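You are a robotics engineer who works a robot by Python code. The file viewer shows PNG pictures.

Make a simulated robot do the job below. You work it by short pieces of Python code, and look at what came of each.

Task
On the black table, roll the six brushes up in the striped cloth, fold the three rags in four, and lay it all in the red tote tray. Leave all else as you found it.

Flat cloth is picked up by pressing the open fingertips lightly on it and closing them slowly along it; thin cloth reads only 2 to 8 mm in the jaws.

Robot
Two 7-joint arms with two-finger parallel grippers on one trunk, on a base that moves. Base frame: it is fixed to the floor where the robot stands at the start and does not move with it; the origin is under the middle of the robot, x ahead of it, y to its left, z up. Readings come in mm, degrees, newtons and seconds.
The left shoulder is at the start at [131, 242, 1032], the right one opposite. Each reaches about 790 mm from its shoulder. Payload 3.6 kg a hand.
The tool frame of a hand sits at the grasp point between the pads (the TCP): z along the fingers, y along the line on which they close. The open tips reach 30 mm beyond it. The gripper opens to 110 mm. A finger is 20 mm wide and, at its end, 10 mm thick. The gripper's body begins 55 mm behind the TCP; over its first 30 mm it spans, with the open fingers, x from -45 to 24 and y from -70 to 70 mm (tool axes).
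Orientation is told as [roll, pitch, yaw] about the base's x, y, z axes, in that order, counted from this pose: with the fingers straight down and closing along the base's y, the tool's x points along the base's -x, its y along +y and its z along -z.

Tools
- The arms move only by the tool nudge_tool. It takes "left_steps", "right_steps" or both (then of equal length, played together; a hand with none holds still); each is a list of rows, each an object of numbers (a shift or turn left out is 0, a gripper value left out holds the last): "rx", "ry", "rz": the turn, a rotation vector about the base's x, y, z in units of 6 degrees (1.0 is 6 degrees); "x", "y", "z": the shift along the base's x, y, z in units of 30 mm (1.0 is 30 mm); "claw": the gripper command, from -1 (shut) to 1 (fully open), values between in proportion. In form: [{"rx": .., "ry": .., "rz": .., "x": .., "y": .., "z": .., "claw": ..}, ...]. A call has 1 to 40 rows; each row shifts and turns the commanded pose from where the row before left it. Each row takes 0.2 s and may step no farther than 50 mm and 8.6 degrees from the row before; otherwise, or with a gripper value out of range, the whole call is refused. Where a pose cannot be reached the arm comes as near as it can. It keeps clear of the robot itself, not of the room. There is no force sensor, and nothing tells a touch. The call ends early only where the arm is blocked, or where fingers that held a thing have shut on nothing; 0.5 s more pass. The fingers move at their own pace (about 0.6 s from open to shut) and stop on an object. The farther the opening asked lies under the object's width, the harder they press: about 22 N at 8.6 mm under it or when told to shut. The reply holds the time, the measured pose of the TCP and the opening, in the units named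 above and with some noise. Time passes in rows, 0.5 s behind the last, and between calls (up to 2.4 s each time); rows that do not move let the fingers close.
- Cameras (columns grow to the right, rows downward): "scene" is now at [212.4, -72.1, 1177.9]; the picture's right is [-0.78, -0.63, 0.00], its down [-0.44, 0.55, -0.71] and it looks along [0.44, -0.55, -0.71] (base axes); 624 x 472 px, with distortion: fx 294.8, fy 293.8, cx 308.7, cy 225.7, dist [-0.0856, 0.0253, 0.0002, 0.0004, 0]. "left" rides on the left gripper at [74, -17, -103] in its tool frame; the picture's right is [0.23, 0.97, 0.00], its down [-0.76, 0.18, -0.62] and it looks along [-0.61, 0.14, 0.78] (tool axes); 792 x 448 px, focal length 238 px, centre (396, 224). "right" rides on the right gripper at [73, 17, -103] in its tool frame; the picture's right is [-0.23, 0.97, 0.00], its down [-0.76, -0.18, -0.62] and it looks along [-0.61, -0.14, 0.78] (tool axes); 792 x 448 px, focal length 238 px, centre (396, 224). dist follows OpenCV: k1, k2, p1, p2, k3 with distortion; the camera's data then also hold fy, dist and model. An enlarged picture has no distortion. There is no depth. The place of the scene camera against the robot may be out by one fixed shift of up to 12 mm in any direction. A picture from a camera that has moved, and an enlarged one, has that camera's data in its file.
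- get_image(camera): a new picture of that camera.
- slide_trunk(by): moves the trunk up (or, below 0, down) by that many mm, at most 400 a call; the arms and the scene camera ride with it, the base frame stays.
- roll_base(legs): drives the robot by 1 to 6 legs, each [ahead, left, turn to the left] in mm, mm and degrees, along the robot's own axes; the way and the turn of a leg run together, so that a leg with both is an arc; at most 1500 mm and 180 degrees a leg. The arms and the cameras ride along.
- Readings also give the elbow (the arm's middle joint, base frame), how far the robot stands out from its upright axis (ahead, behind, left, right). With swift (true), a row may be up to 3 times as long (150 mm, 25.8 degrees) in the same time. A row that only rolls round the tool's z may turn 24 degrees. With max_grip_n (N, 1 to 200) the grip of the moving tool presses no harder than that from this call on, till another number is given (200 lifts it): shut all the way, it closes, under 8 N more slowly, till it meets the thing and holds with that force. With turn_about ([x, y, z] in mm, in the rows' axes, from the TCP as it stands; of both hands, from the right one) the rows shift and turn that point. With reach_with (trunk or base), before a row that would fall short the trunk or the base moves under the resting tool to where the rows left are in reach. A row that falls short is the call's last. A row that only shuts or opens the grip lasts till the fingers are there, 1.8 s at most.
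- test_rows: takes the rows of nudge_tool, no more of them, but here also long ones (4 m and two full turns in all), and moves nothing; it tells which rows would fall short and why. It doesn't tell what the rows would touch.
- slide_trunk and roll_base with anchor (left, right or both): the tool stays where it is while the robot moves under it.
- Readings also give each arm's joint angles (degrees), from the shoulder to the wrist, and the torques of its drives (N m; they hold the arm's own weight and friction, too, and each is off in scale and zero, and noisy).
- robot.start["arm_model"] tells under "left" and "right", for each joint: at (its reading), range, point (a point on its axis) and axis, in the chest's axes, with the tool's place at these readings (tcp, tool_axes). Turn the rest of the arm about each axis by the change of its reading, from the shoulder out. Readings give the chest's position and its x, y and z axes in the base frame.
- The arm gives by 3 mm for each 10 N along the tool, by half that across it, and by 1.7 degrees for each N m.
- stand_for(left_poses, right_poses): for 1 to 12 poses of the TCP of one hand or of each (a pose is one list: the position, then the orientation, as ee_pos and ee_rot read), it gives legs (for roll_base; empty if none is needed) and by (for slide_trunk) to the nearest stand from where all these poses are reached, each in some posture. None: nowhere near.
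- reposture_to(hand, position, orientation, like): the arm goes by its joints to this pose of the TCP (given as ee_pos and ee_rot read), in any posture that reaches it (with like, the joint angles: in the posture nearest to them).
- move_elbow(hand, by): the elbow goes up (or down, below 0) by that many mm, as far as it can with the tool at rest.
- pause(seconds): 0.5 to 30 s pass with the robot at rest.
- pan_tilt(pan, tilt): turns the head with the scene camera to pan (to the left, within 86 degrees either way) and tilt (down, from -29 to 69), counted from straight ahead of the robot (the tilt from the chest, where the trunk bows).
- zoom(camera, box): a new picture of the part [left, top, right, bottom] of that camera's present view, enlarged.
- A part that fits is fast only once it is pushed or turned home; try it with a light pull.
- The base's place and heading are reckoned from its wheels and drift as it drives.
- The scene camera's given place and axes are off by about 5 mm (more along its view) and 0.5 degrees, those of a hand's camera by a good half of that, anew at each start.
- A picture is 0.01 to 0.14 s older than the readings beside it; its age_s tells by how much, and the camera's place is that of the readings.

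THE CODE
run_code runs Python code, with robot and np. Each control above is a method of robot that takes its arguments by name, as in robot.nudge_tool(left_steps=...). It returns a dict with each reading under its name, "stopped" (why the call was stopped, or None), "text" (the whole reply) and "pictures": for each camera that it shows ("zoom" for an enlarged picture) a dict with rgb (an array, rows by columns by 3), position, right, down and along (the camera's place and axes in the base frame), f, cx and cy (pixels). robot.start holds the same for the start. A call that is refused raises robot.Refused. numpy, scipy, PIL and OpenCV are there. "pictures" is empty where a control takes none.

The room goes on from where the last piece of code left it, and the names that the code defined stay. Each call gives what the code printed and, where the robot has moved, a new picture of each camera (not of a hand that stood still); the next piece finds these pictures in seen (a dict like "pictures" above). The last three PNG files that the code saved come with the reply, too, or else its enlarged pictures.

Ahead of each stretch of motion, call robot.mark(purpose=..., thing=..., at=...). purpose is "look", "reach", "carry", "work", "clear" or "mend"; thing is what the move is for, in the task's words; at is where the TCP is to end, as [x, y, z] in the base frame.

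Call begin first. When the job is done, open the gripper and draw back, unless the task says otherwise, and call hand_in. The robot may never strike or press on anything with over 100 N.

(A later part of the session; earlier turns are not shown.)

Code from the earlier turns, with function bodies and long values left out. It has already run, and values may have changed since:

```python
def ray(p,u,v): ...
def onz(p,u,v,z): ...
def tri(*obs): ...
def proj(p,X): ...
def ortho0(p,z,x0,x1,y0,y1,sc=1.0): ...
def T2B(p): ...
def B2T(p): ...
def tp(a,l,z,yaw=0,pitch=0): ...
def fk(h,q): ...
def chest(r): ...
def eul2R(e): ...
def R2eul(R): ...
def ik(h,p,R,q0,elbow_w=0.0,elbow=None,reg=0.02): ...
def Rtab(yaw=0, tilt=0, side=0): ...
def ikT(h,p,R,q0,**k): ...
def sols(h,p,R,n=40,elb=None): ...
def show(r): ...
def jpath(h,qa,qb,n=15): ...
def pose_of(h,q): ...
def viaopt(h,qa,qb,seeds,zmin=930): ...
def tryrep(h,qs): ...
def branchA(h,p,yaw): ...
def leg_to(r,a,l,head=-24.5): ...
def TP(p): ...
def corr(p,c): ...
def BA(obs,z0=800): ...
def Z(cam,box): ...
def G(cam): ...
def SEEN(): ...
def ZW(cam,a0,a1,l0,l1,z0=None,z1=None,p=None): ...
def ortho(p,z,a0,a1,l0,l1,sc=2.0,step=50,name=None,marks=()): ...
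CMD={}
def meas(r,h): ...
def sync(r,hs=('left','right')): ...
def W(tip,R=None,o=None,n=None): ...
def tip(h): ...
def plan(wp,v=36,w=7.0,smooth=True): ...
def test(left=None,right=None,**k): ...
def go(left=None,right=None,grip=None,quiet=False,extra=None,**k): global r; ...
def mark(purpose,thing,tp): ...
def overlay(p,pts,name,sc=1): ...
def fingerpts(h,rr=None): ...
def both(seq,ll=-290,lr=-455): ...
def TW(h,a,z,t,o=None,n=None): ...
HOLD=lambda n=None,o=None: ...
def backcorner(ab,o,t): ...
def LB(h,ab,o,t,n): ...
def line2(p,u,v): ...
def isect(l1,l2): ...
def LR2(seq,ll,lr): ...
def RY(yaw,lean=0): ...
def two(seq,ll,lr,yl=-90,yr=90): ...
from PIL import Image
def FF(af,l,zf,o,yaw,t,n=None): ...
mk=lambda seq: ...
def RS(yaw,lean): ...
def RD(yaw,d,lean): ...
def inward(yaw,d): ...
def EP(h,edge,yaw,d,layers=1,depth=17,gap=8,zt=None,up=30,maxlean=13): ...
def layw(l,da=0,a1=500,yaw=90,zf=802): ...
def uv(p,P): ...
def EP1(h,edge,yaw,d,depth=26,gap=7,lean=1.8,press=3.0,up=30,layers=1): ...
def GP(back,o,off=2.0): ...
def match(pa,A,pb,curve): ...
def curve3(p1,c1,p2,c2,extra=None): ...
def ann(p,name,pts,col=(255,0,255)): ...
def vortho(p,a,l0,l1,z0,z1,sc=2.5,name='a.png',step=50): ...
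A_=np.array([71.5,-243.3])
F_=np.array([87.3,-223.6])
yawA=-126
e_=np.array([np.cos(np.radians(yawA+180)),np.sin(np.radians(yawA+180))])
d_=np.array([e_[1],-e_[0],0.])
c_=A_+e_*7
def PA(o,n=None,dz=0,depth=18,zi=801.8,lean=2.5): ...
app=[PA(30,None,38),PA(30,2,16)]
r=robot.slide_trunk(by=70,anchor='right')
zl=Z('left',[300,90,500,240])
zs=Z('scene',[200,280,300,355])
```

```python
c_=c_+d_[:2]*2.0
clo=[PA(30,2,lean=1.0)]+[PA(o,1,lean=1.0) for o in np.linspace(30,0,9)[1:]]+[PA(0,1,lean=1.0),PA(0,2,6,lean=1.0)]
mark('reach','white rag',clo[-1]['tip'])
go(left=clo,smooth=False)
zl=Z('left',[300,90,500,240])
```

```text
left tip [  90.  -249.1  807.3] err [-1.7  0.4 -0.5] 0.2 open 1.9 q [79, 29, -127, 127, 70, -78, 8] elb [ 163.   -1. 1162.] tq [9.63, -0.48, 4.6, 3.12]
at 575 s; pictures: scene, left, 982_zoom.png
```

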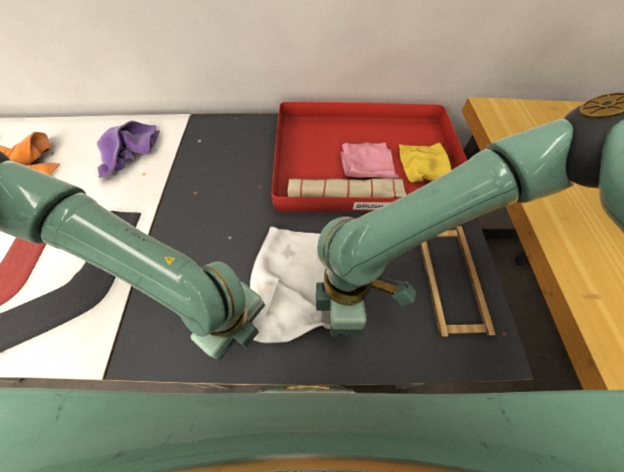

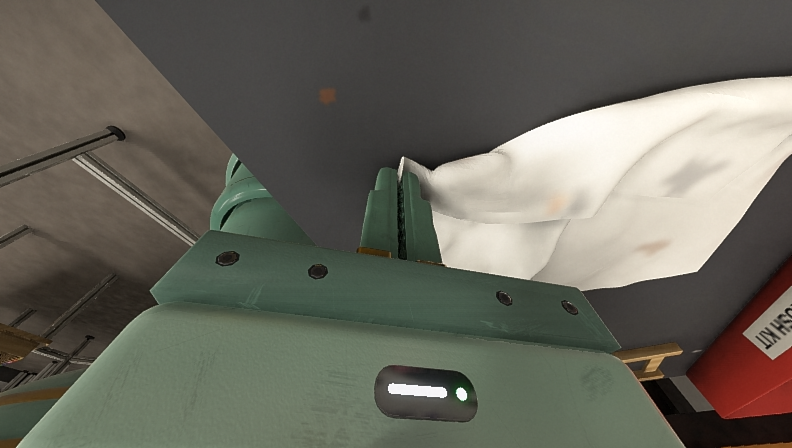

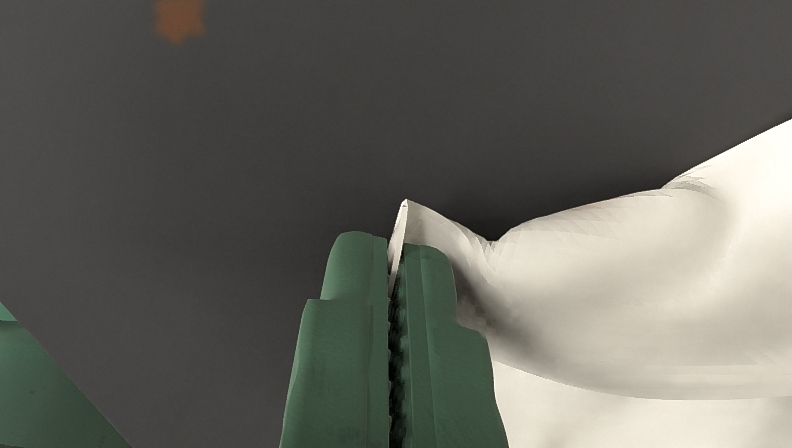

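```python
seq=[(122,872,-241,-82,8),(180,950,-226,-15,3),(250,1030,-209,45,0),(300,1088,-203,70,0)]
ns=[6,8,8,5]
wl=[W([a,l,z],Rtab(y,t),0,n) for (a,z,l,y,t),n in zip(seq,ns)];wr=[W([a,-427,z+(6 if i==0 else 0)],Rtab(90,t),0,n) for i,((a,z,l,y,t),n) in enumerate(zip(seq,ns))]
t=test(left=wl,right=wr)
if 'every row' in t:
    mark('work','white rag',wl[-1]['tip'])
    go(left=wl,right=wr)
    zs=Z('scene',[190,110,410,275]);vortho(zs,300,-480,-150,800,1120)
```

```text
31 rows: every row is in reach
left tip [ 298.7 -202.4 1087.2] err [-1.5  0.7 -0.8] 0.5 open 1.9 q [129, 33, -126, 105, 138, -82, 152] elb [ 132.   19. 1398.] tq [13.37, -0.97, 6.12, -2.39]
right tip [ 299.2 -426.8 1088. ] err [-0.6  0.3  0. ] 0.4 open 1.9 q [116, 18, -108, 95, 138, -94, 9] elb [ 183. -686. 1357.] tq [15.38, 0.73, 5.23, -1.34]
at 582 s; pictures: scene, right, left, a.png
```

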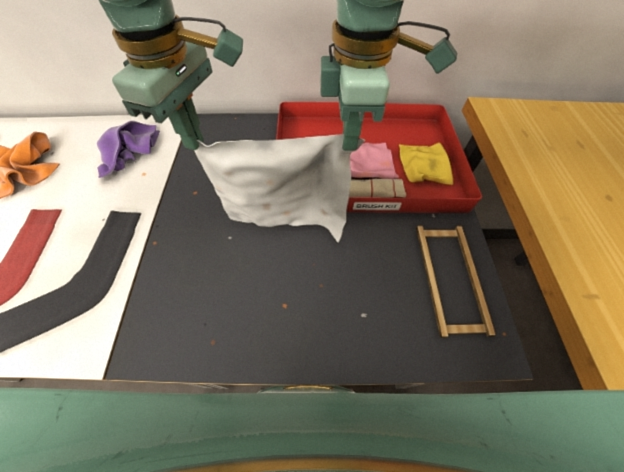

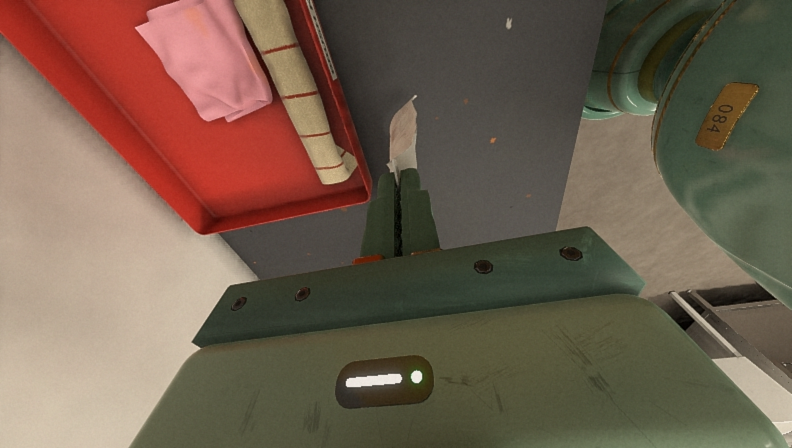

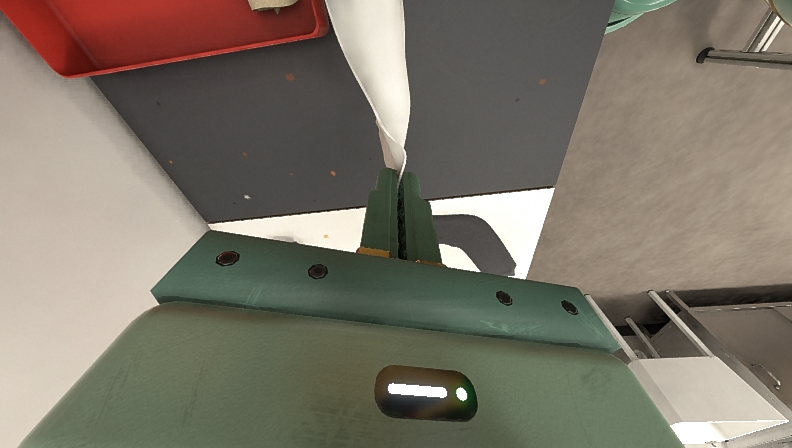

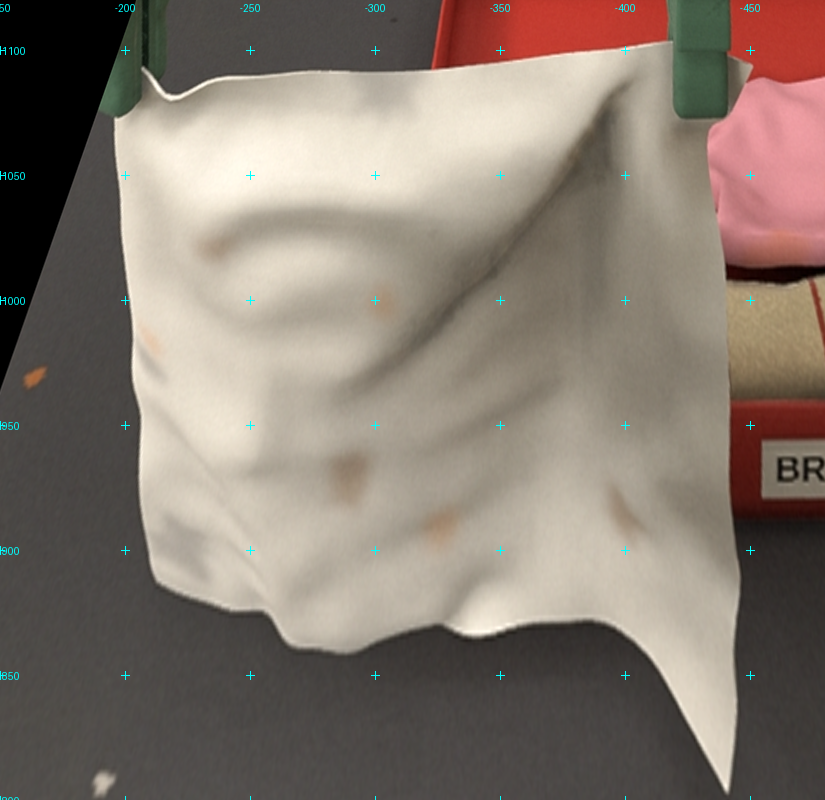

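```python
zt=1039
seq=[(342,zt+14,-22),(332,zt-5,-25),(276,zt-19,-17),(213,zt-75,0),(165,900,10)]
ns=[4,3,4,4,4]
wl=[W([a,-202,z-2],Rtab(72,t),0,n) for (a,z,t),n in zip(seq,ns)];wr=[W([a,-427,z],Rtab(90,t),0,n) for (a,z,t),n in zip(seq,ns)]
t=test(left=wl,right=wr)
if 'every row' in t:
    mark('work','white rag',wr[-1]['tip'])
    go(left=wl,right=wr)
    zs=Z('scene',[190,170,400,328]);l0=G('left');r0=G('right')
    ortho(zs,800,100,400,-500,-150,2.5,name='a.png');ortho(l0,800,100,400,-500,-150,2.5,name='b.png');ortho(r0,800,100,400,-500,-150,2.5,name='c.png')
```

```text
19 rows: left hand would fall short: row 6, 7 (row 6: joint 3, 7 at its end (1 is at the shoulder); short by 4.0 mm and 1.0 degrees; another posture of the arm reaches the last pose; with reach_with the robot looks for a place from which the rows are in reach)
at 584 s; pictures: scene
```

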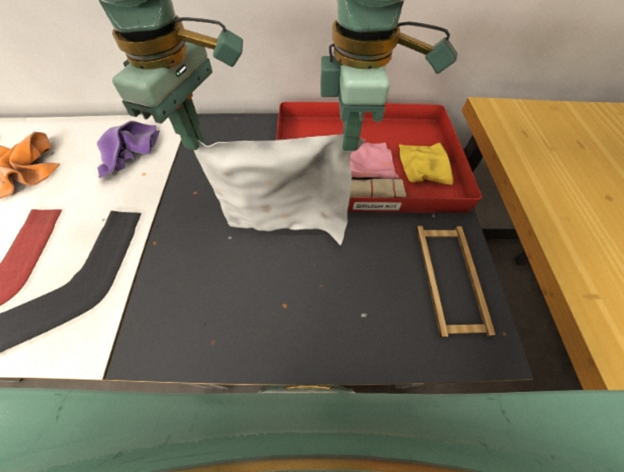

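```python
ys=[68,66,66,66,66];tl=[-17,-19,-14,0,10]
wl=[W([a,-202,z-2],Rtab(y,t),0,n) for (a,z,_),n,y,t in zip(seq,ns,ys,tl)]
fw=[(215,905,10),(262,882,12),(300,838,15),(312,822,15),(305,807,15)]
t=test(left=wl+[W([a,-202,z-2],Rtab(70,t),0,3) for a,z,t in fw],right=wr+[W([a,-427,z],Rtab(90,t),0,3) for a,z,t in fw])
if 'every row' in t:
    mark('work','white rag',wr[-1]['tip'])
    go(left=wl,right=wr)
    zs=Z('scene',[190,170,400,328]);l0=G('left');r0=G('right')
    ortho(zs,800,100,400,-500,-150,2.5,name='a.png');ortho(l0,800,100,400,-500,-150,2.5,name='b.png');ortho(r0,800,100,400,-500,-150,2.5,name='c.png')
```

```text
34 rows: every row is in reach
left tip [ 163.9 -201.5  897.1] err [-1.2  0.6 -0.8] 0.2 open 1.9 q [108, 33, -135, 121, 107, -62, 164] elb [ 166.   21. 1297.] tq [11.92, -0.35, 5.45, 0.55]
right tip [ 164.5 -426.9  900.2] err [-0.6  0.3  0.3] 0.4 open 1.9 q [96, 18, -117, 112, 112, -76, 22] elb [ 200. -685. 1245.] tq [13.17, 0.28, 4.97, 1.23]
at 589 s; pictures: scene, right, left, a.png, b.png, c.png
```

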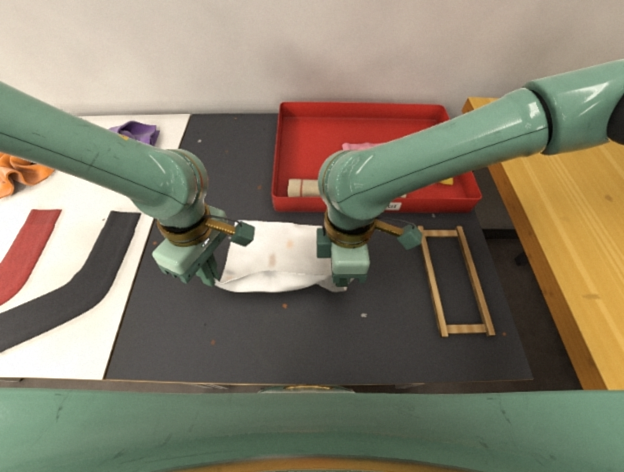

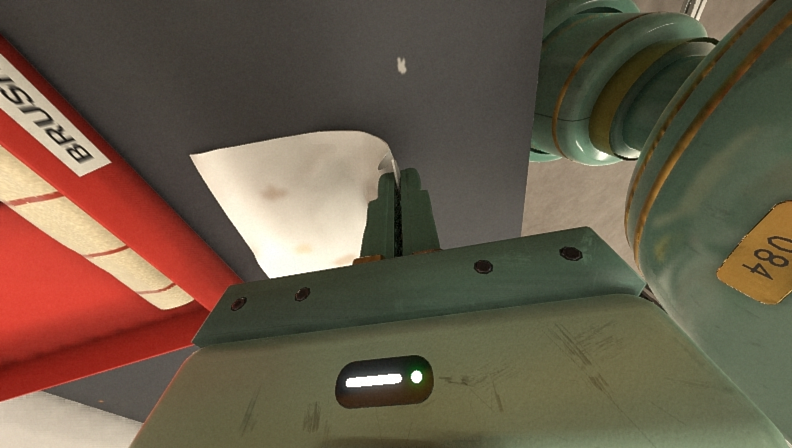

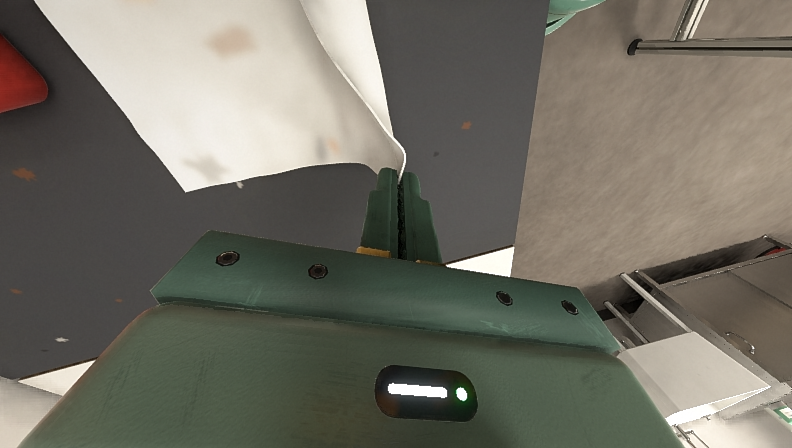

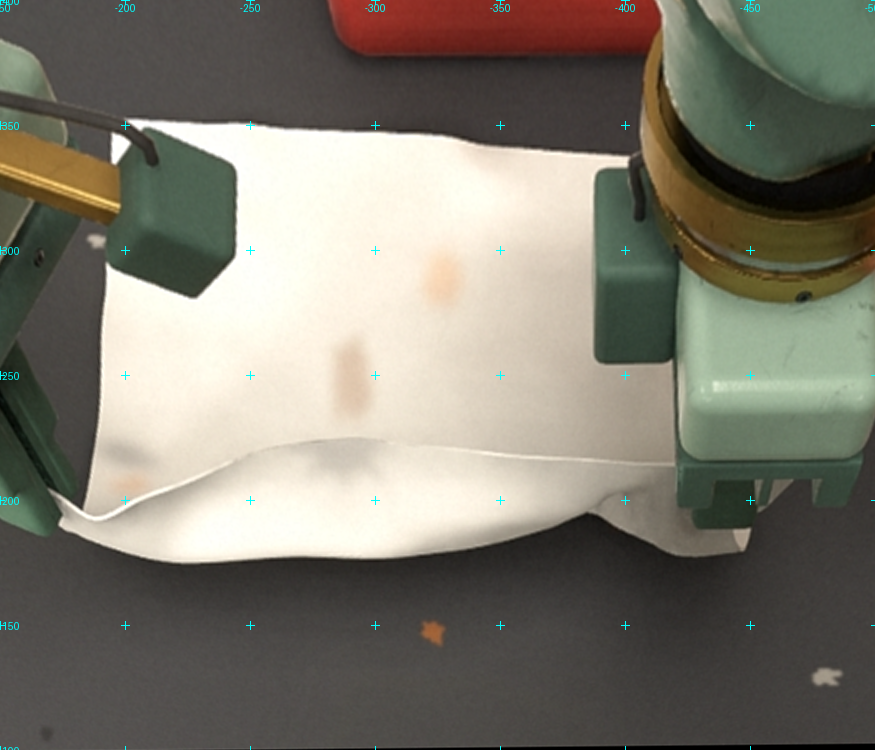

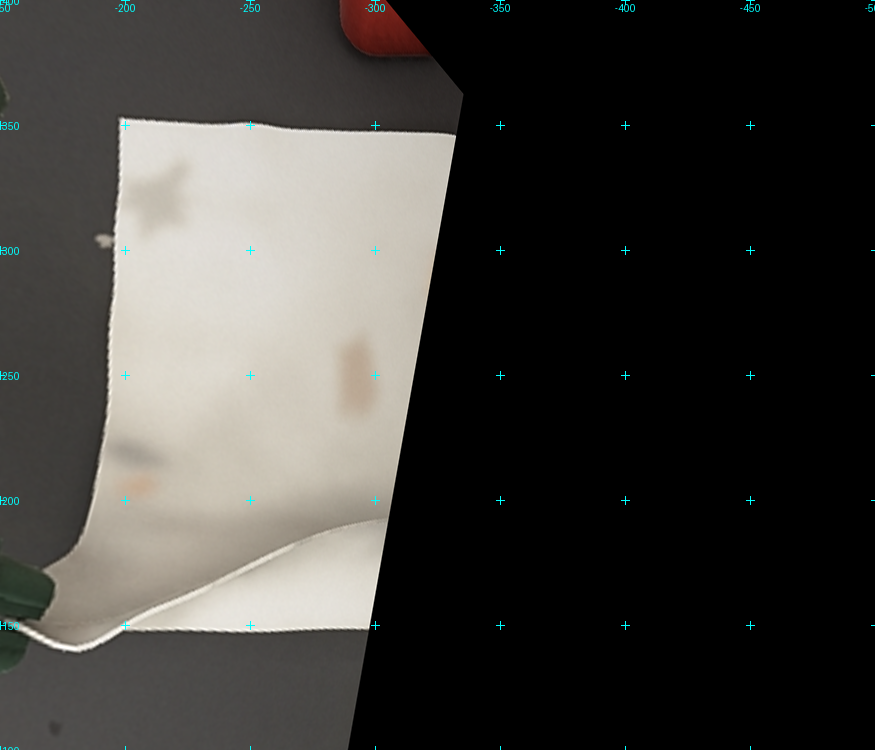

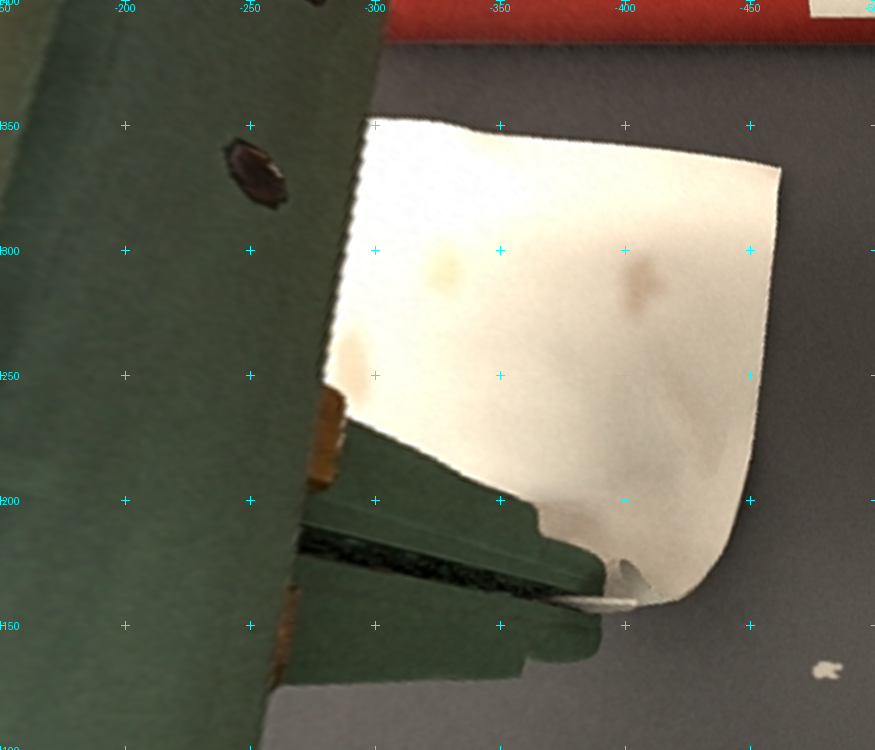

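```python
wl=[W([228,-203,906],Rtab(74,12),0,3),W([288,-205,882],Rtab(81,15),0,4),W([324,-206,846],Rtab(84,17),0,3)]
wr=[W([216,-432,908],Rtab(88,12),0,3),W([268,-437,884],Rtab(86,15),0,4),W([300,-439,848],Rtab(86,17),0,3)]
t=test(left=wl+[W([341,-206,820],Rtab(84,17),0,3),W([334,-206,805],Rtab(84,17),0,3)],right=wr+[W([317,-439,823],Rtab(86,17),0,3),W([310,-439,808],Rtab(86,17),0,3)])
if 'every row' in t:
    mark('work','white rag',[310,-439,808])
    go(left=wl,right=wr)
    zs=Z('scene',[190,170,400,328]);zl=Z('left',[200,0,600,226]);zr=Z('right',[220,50,570,250])
```

```text
16 rows: every row is in reach
left tip [ 322.6 -206.4  845.2] err [-1.6 -0.7 -0.8] 0.6 open 1.9 q [90, 18, -125, 66, 137, -80, 146] elb [ 196.  -57. 1215.] tq [16.61, 0.15, 5.01, -0.93]
right tip [ 299.8 -439.3  848.3] err [-0.3 -0.1  0.3] 0.4 open 1.9 q [84, 10, -112, 65, 130, -88, -8] elb [ 198. -641. 1186.] tq [15.75, -0.41, 4.5, -0.14]
at 591 s; pictures: scene, right, left, 998_zoom.png, 999_zoom.png, 1000_zoom.png
```

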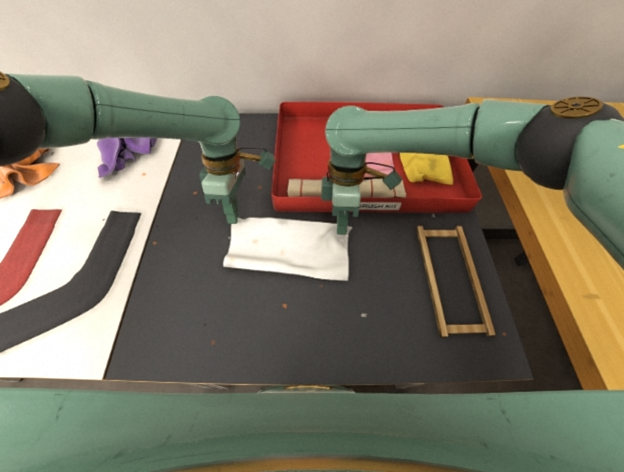

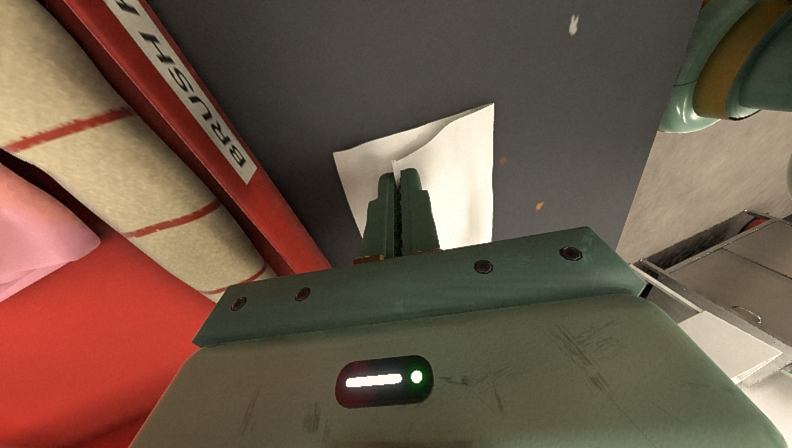

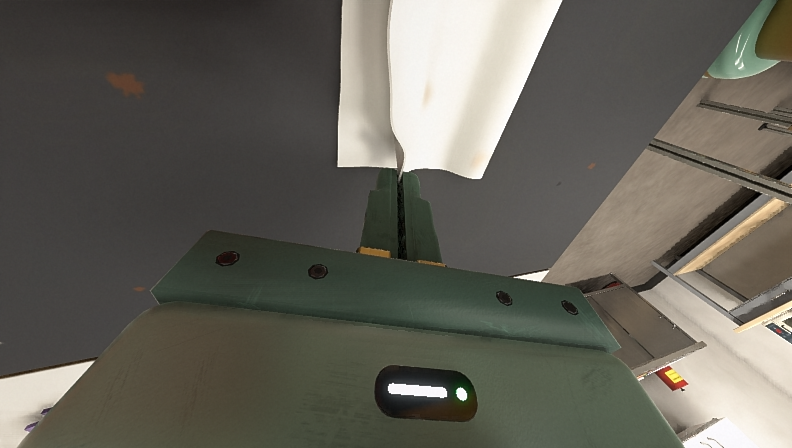

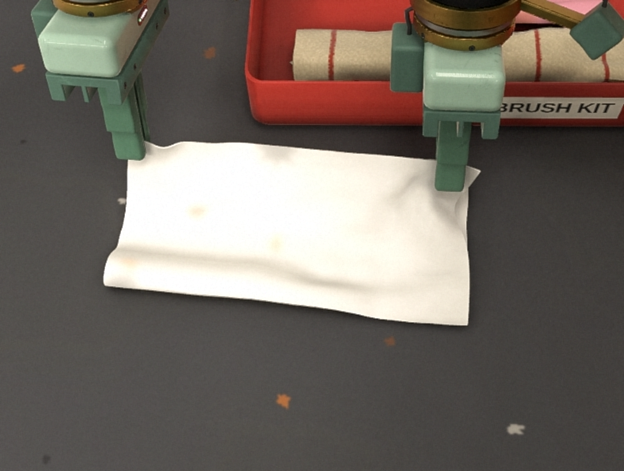

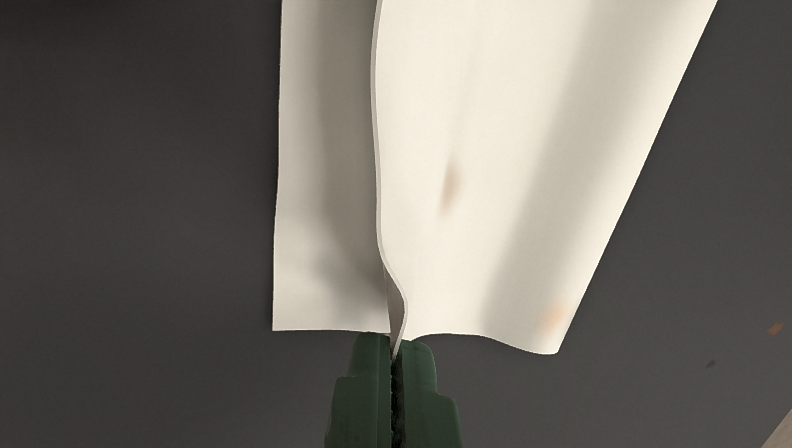

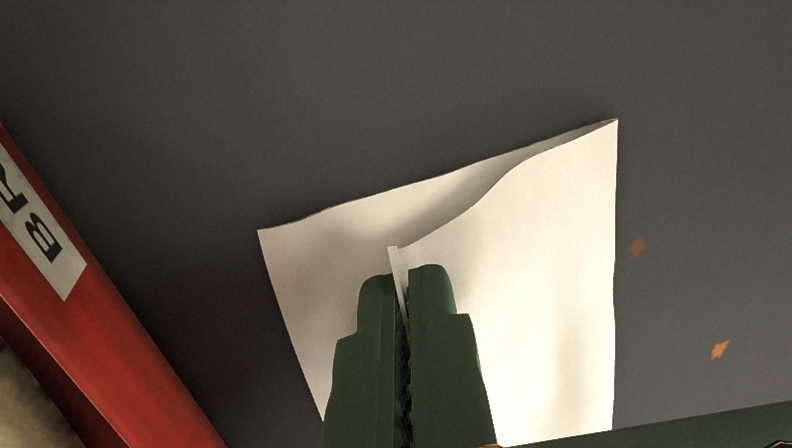

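```python
print('D',onz(zl,273,330,799.5),'foldL',onz(zl,559,352,803),tri((zl,559,352),(zs,104,285)))
print('C',onz(zr,257,230,801),'foldR',onz(zr,618,120,803),tri((zr,618,120),(zs,468,325)),'B',tri((zr,391,247),(zs,481,169)))
curve3(zs,[(165,147),(200,141),(260,146)],zl,[(405,310),(400,290),(380,250),(376,180),(371,80),(379,0)])
```

```text
D [ 353.  -196.9  799.5] foldL [ 220.8 -184.5  803. ] (array([ 227.4, -189.3,  810.4]), [0.4, 0.4])
C [ 333.  -460.9  801. ] foldR [ 202.1 -448.8  803. ] (array([ 202.4, -451. ,  804.5]), [1.8, 1.8]) B (array([ 300.9, -461.3,  857.2]), [1.1, 1.1])
(165, 147) (array([ 321.6, -229.3,  849.9]), [0.0, 0.0]) 
(200, 141) (array([ 330.6, -253.5,  844.9]), [0.1, 0.1]) 
(260, 146) (array([ 332.4, -294.4,  834.8]), [3.6, 3.6])
at 591 s; pictures: none, as the robot has not moved
```

```python
wl=[W([338,-206,822],Rtab(84,17),0,3),W([336,-206,805.5],Rtab(84,17),0,3),FF(336+24,-206,807,26,84,17,4),FF(336+28,-205,835,26,84,17,2),W([330,-190,890],Rtab(60,10),30,4)]
wr=[W([315,-439,825],Rtab(86,17),0,3),W([313,-439,808.5],Rtab(86,17),0,3),FF(313+24,-439,810,26,86,17,4),FF(313+28,-440,838,26,86,17,2),W([305,-490,900],Rtab(100,8),30,4)]
t=test(left=wl,right=wr)
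if 'every row' in t:
    mark('work','white rag',[313,-439,808])
    go(left=wl[:2],right=wr[:2])
    CMD['left'][2]=1.9;CMD['right'][2]=1.9
    mark('clear','white rag',wr[-1]['tip'])
    go(left=wl[2:],right=wr[2:],smooth=False)
    zs=Z('scene',[190,170,400,328]);l0=G('left');r0=G('right')
    ortho(zs,802,150,400,-500,-150,2.5,name='a.png');ortho(l0,802,150,400,-500,-150,2.5,name='b.png');ortho(r0,802,150,400,-500,-150,2.5,name='c.png')
```

```text
16 rows: every row is in reach
left tip [ 334.8 -205.7  804.4] err [-1.4  0.1 -1.1] 0.5 open 1.9 q [82, 14, -120, 53, 135, -83, 142] elb [ 192.  -77. 1172.] tq [16.38, -0.7, 4.53, -1.03]
right tip [ 312.3 -439.3  809.4] err [-0.8 -0.1  0.9] 0.4 open 1.9 q [78, 6, -111, 53, 128, -88, -15] elb [ 192. -616. 1155.] tq [16.12, -0.22, 3.47, 0.28]
left tip [ 328.4 -190.5  889.3] err [-1.9 -0.4 -0.6] 0.6 open 28.9 q [94, 28, -116, 80, 124, -82, 132] elb [ 181.   -6. 1236.] tq [14.95, -0.85, 6.21, -0.63]
right tip [ 304.  -490.6  900.5] err [-0.9 -0.5  0.5] 0.1 open 28.9 q [92, 24, -111, 86, 120, -85, -14] elb [ 190. -716. 1229.] tq [15.8, -0.14, 4.98, 0.26]
at 595 s; pictures: scene, right, left, a.png, b.png, c.png
```

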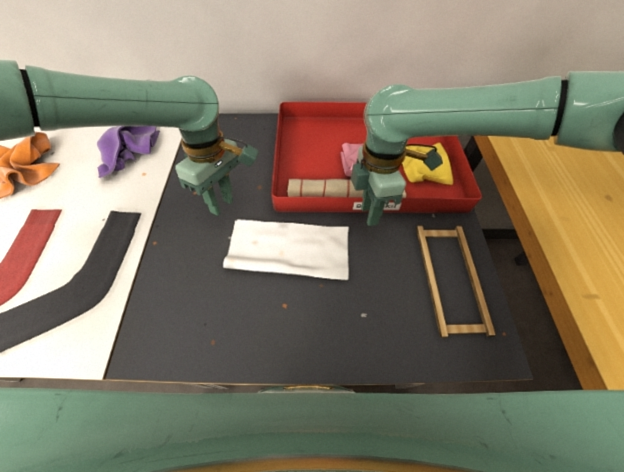

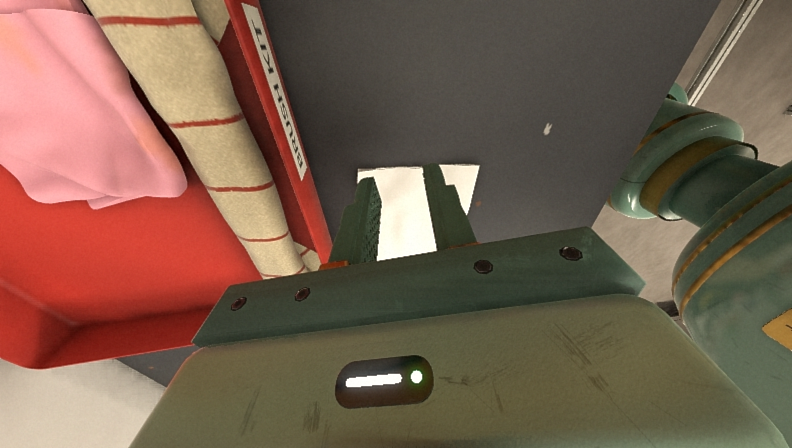

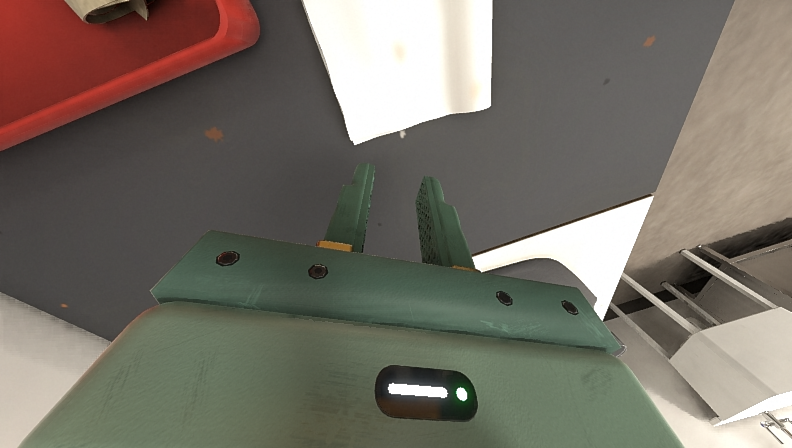

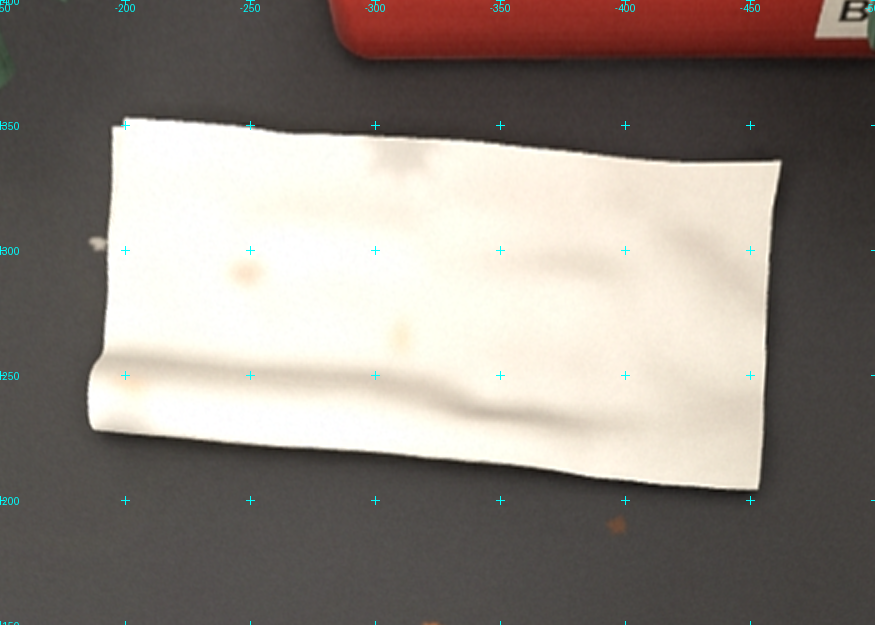

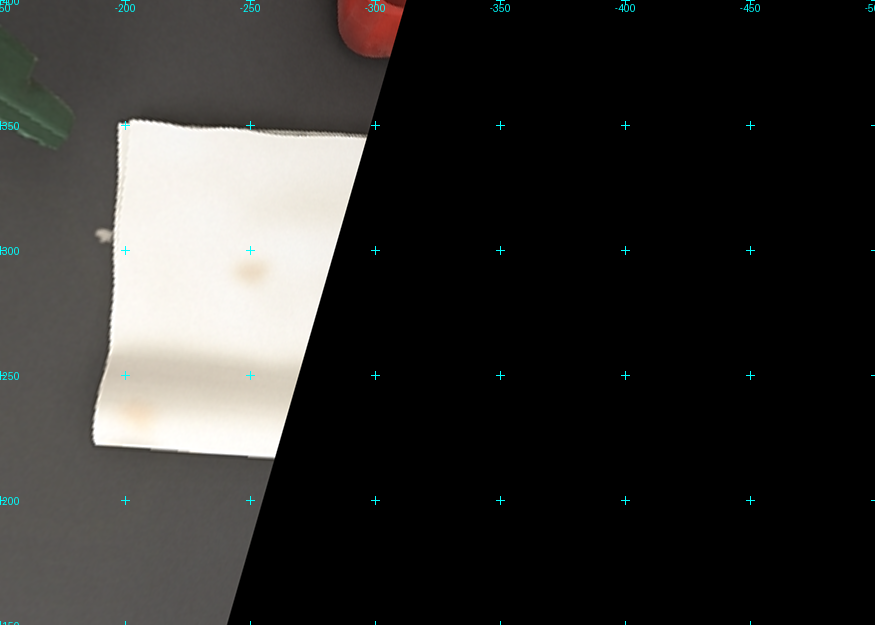

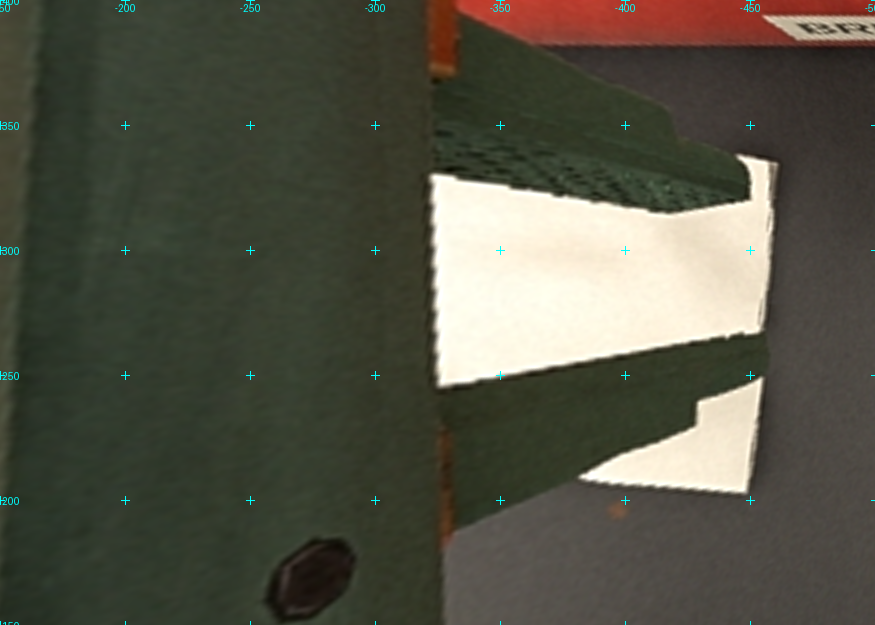

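```python
edge=np.array([290,-194.5]);yw=-4.5
app,clo=EP('left',edge,yw,[0,-1],layers=2,depth=35,gap=7,zt=796)
print([w['tip'] for w in app],clo[-1]['tip'])
wr=[W([250,-690,940],Rtab(150,0),36)]
t=test(left=app+clo,right=wr)
if 'every row' in t:
    mark('reach','white rag',app[-1]['tip'])
    go(left=app,right=wr)
    zl=Z('left',[270,70,530,250])
```

```text
[array([ 288.9, -208.5,  827.5]), array([ 288.9, -208.5,  805.5]), array([ 288.9, -208.5,  797.5])] [ 287.3 -229.4  802.1]
Traceback (most recent call last):
  File "code236", line 6, in <module>
    t=test(left=app+clo,right=wr)
  File "code19", line 44, in test
    rows,path=plan(wp,**k);n=len(rows[list(rows)[0]])
              ~~~~^^^^^^^^
  File "code19", line 24, in plan
    T,Rs,O=K[h];ang=np.degrees(Rot.from_matrix(Rs[i+1]@Rs[i].T).magnitude())
                                               ~~^^^^^
IndexError: list index out of range
at 595 s; pictures: none, as the robot has not moved
```

```python
wr=[W([250,-690,940],Rtab(150,0),36),HOLD(1,36),HOLD(2,36)]
t=test(left=app,right=wr);t2=test(left=app+clo)
if 'every row' in t and 'every row' in t2:
    mark('reach','white rag',app[-1]['tip'])
    go(left=app,right=wr)
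    zl=Z('left',[270,70,530,250])
```

```text
13 rows: every row is in reach
28 rows: every row is in reach
left tip [ 287.5 -208.6  800. ] err [-1.5 -0.1  2.5] 0.2 open 42.9 q [79, 33, -112, 91, 94, -66, 77] elb [ 156.   17. 1168.] tq [11.12, -0.34, 4.15, -0.02]
right tip [ 249.1 -690.2  939.9] err [-1.1 -0.1 -0.1] 0.5 open 35.0 q [94, 65, -107, 115, 107, -88, -73] elb [  52. -885. 1244.] tq [10.41, 0.08, 5.29, 0.71]
at 598 s; pictures: scene, right, left, 1012_zoom.png
```

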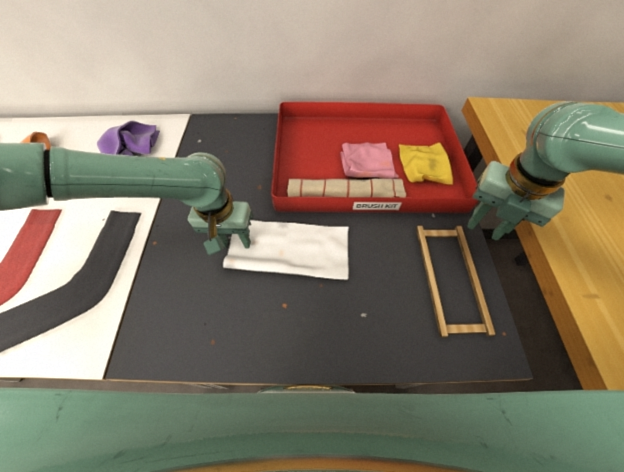

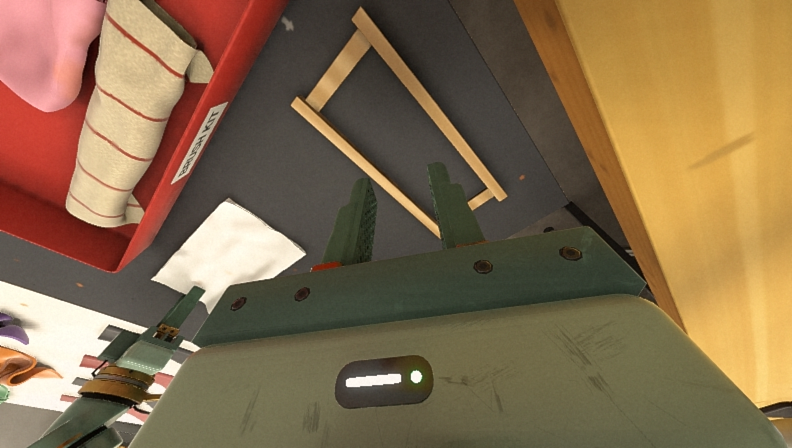

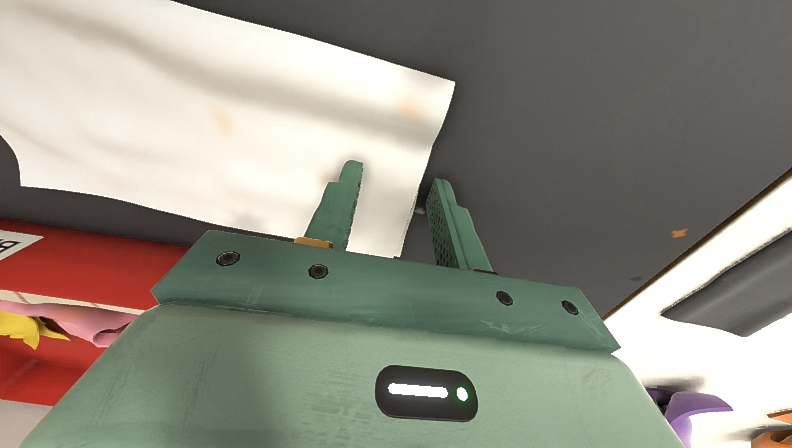

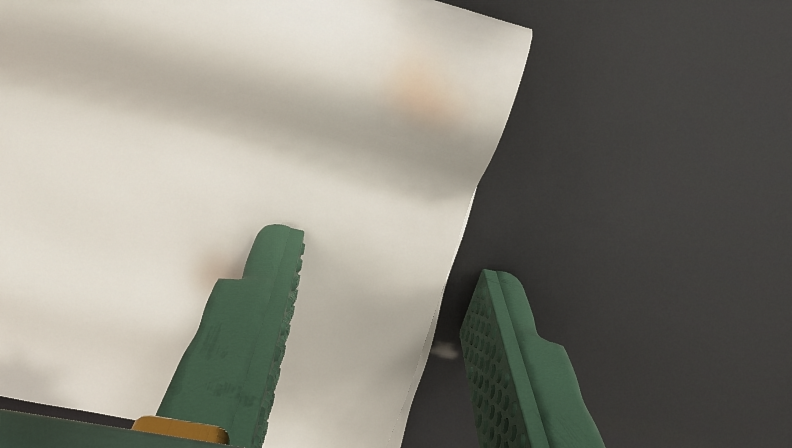

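```python
mark('reach','white rag',clo[-1]['tip'])
go(left=clo,smooth=False)
if r['left_opening']>1:
    mark('work','white rag',[287,-240,850])
    go(left=[W([287,-240,850],RD(yw,[0,-1],4),0,3)])
zl=Z('left',[270,70,530,250]);zs=Z('scene',[190,190,360,318])
```

```text
left tip [ 286.3 -229.4  800.7] err [-0.9  0.1 -1.4] 0.2 open 6.1 q [76, 36, -107, 90, 97, -60, 68] elb [ 146.   28. 1158.] tq [13.26, 0.04, 6.49, 1.78]
left tip [ 285.2 -239.8  848.9] err [-2.   0.2 -1.1] 0.3 open 6.1 q [85, 31, -112, 97, 98, -71, 85] elb [ 170.    8. 1198.] tq [14.27, -0.4, 6.3, 1.08]
at 603 s; pictures: scene, left, 1016_zoom.png, 1017_zoom.png
```

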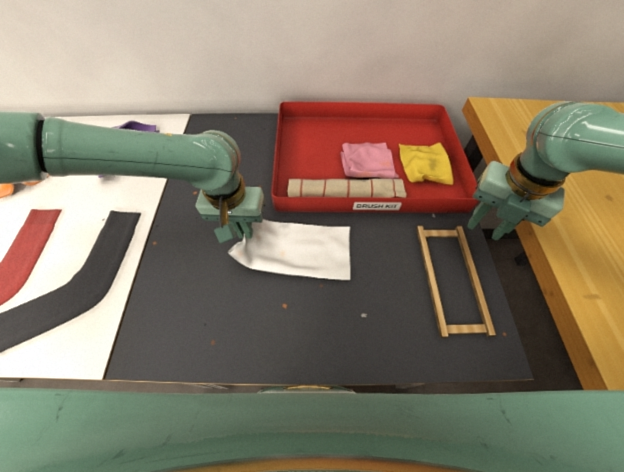

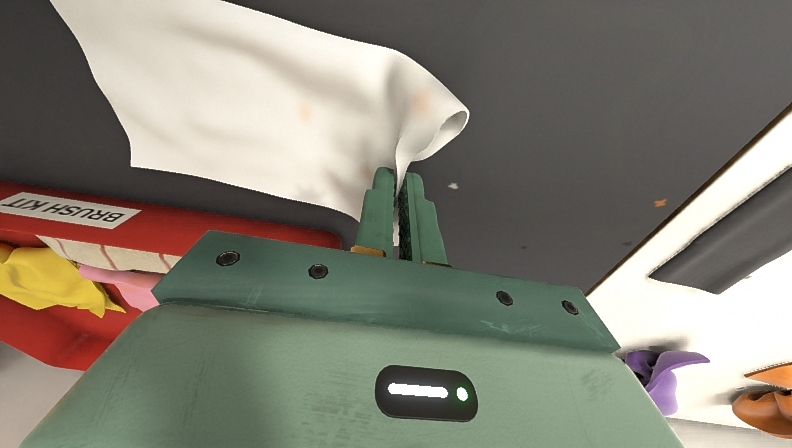

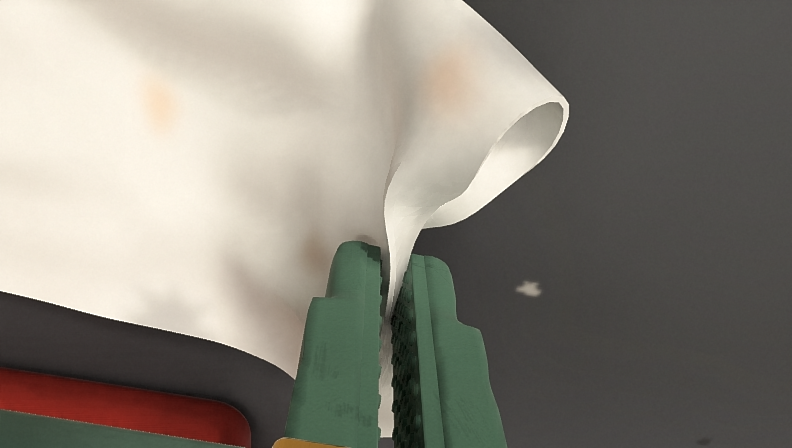

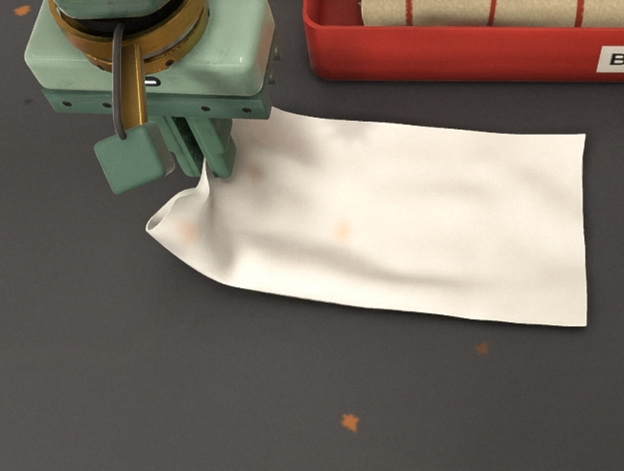

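```python
z1=Z('scene',[215,210,275,255]);z2=Z('left',[350,140,470,240]);z3=Z('right',[130,180,330,330])
print(onz(zs,585,134,802),onz(zs,586,326,802))
```

```text
[ 335.5 -465.3  802. ] [ 203.9 -457.3  802. ]
at 603 s; pictures: 1019_zoom.png, 1020_zoom.png, 1021_zoom.png
```

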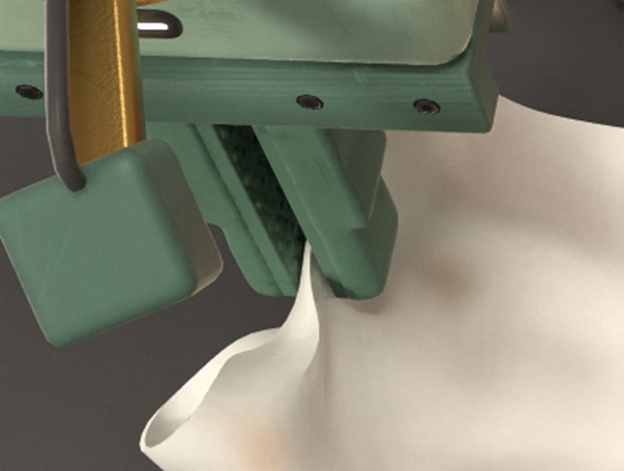

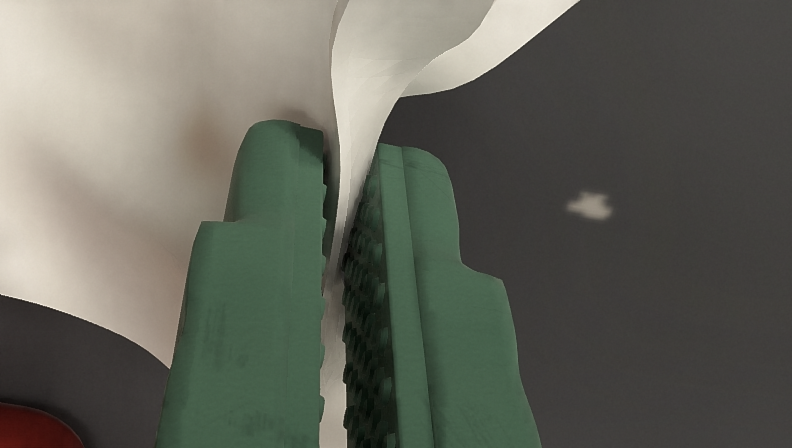

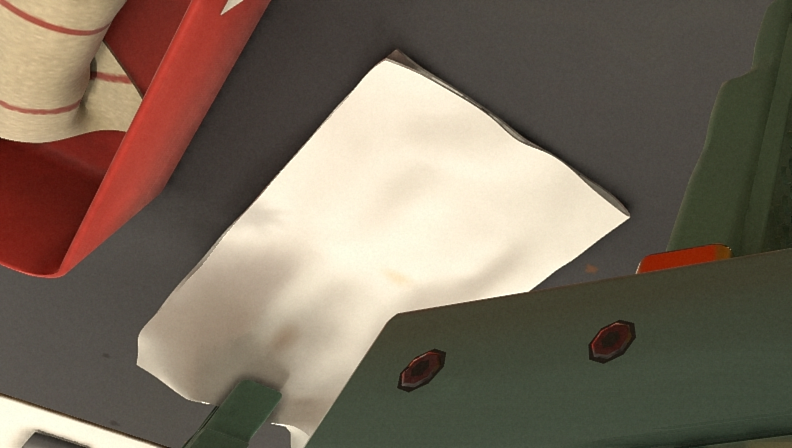

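```python
def cl(l): return 289+(l+230)*np.tan(np.radians(4.5))
def RL(lean): return RD(yw,[np.sin(np.radians(4.5)),np.cos(np.radians(4.5))],-lean)
wl=[W([cl(l),l,z],RL(t),0,3) for l,z,t in [(-285,903,-12),(-335,915,-24),(-385,895,-33),(-418,860,-33)]]
t=test(left=wl+[W([cl(-440),-440,814],RL(-26),0,3)])
if 'every row' in t:
    mark('work','white rag',[cl(-440),-440,814])
    go(left=wl)
    zl=Z('left',[230,20,630,246]);zs=Z('scene',[250,190,390,296]);zr=Z('right',[130,180,350,330])
```

```text
15 rows: left hand would fall short: row 12, 13, 14, 15 (row 12: joint 2 at its end (1 is at the shoulder); short by 9.0 mm and 0.0 degrees; the last pose is in reach with the trunk moved by -100.0 mm; with reach_with the robot looks for a place from which the rows are in reach)
at 603 s; pictures: scene
```

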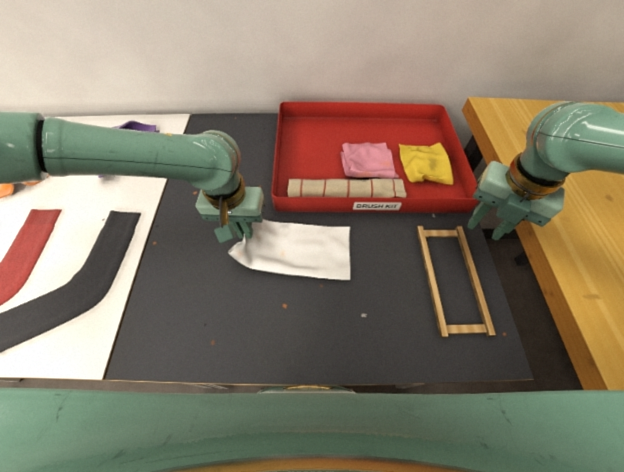

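```python
mark('work','white rag',[cl(-440),-440,814])
r=robot.slide_trunk(by=-160,anchor='both');sync(r);show(r)
t=test(left=wl+[W([cl(-440),-440,814],RL(-26),0,3)])
```

```text
t 606.0 stopped None
  left T [ 285.9 -237.4  879.1] tip [ 286.  -239.6  849.2] eul [-4.1 -0.6 -4.3] open 6.1 q [114, 40, -107, 120, 118, -87, 100] elb [ 203.   47. 1133.]
  right T [ 249.7 -690.5  970.8] tip [ 249.9 -690.6  940.8] eul [  0.    0.3 149.8] open 35.0 q [125, 74, -100, 128, 140, -116, -57] elb [  56. -905. 1132.]
  base [-161.4 -371.4] -24.6 chest [ -71.2 -372.4 1098.7]
15 rows: every row is in reach
at 606 s; pictures: scene
```

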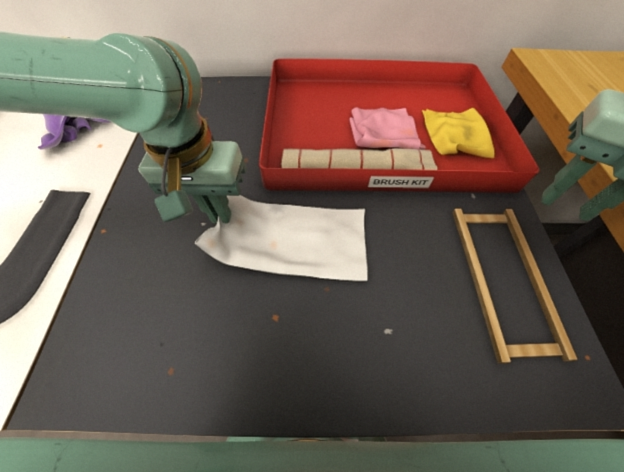

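```python
go(left=wl)
zl=Z('left',[230,20,630,246]);zs=Z('scene',[250,160,430,296]);zr=Z('right',[130,180,350,330])
```

```text
left tip [ 274.2 -418.   859.3] err [ 0.1 -0.  -0.7] 0.1 open 5.3 q [114, -20, -111, 73, 150, -129, 130] elb [ 227. -265. 1135.] tq [12.91, 1.98, 5.82, -1.54]
at 609 s; pictures: scene, left, 1028_zoom.png, 1029_zoom.png, 1030_zoom.png
```

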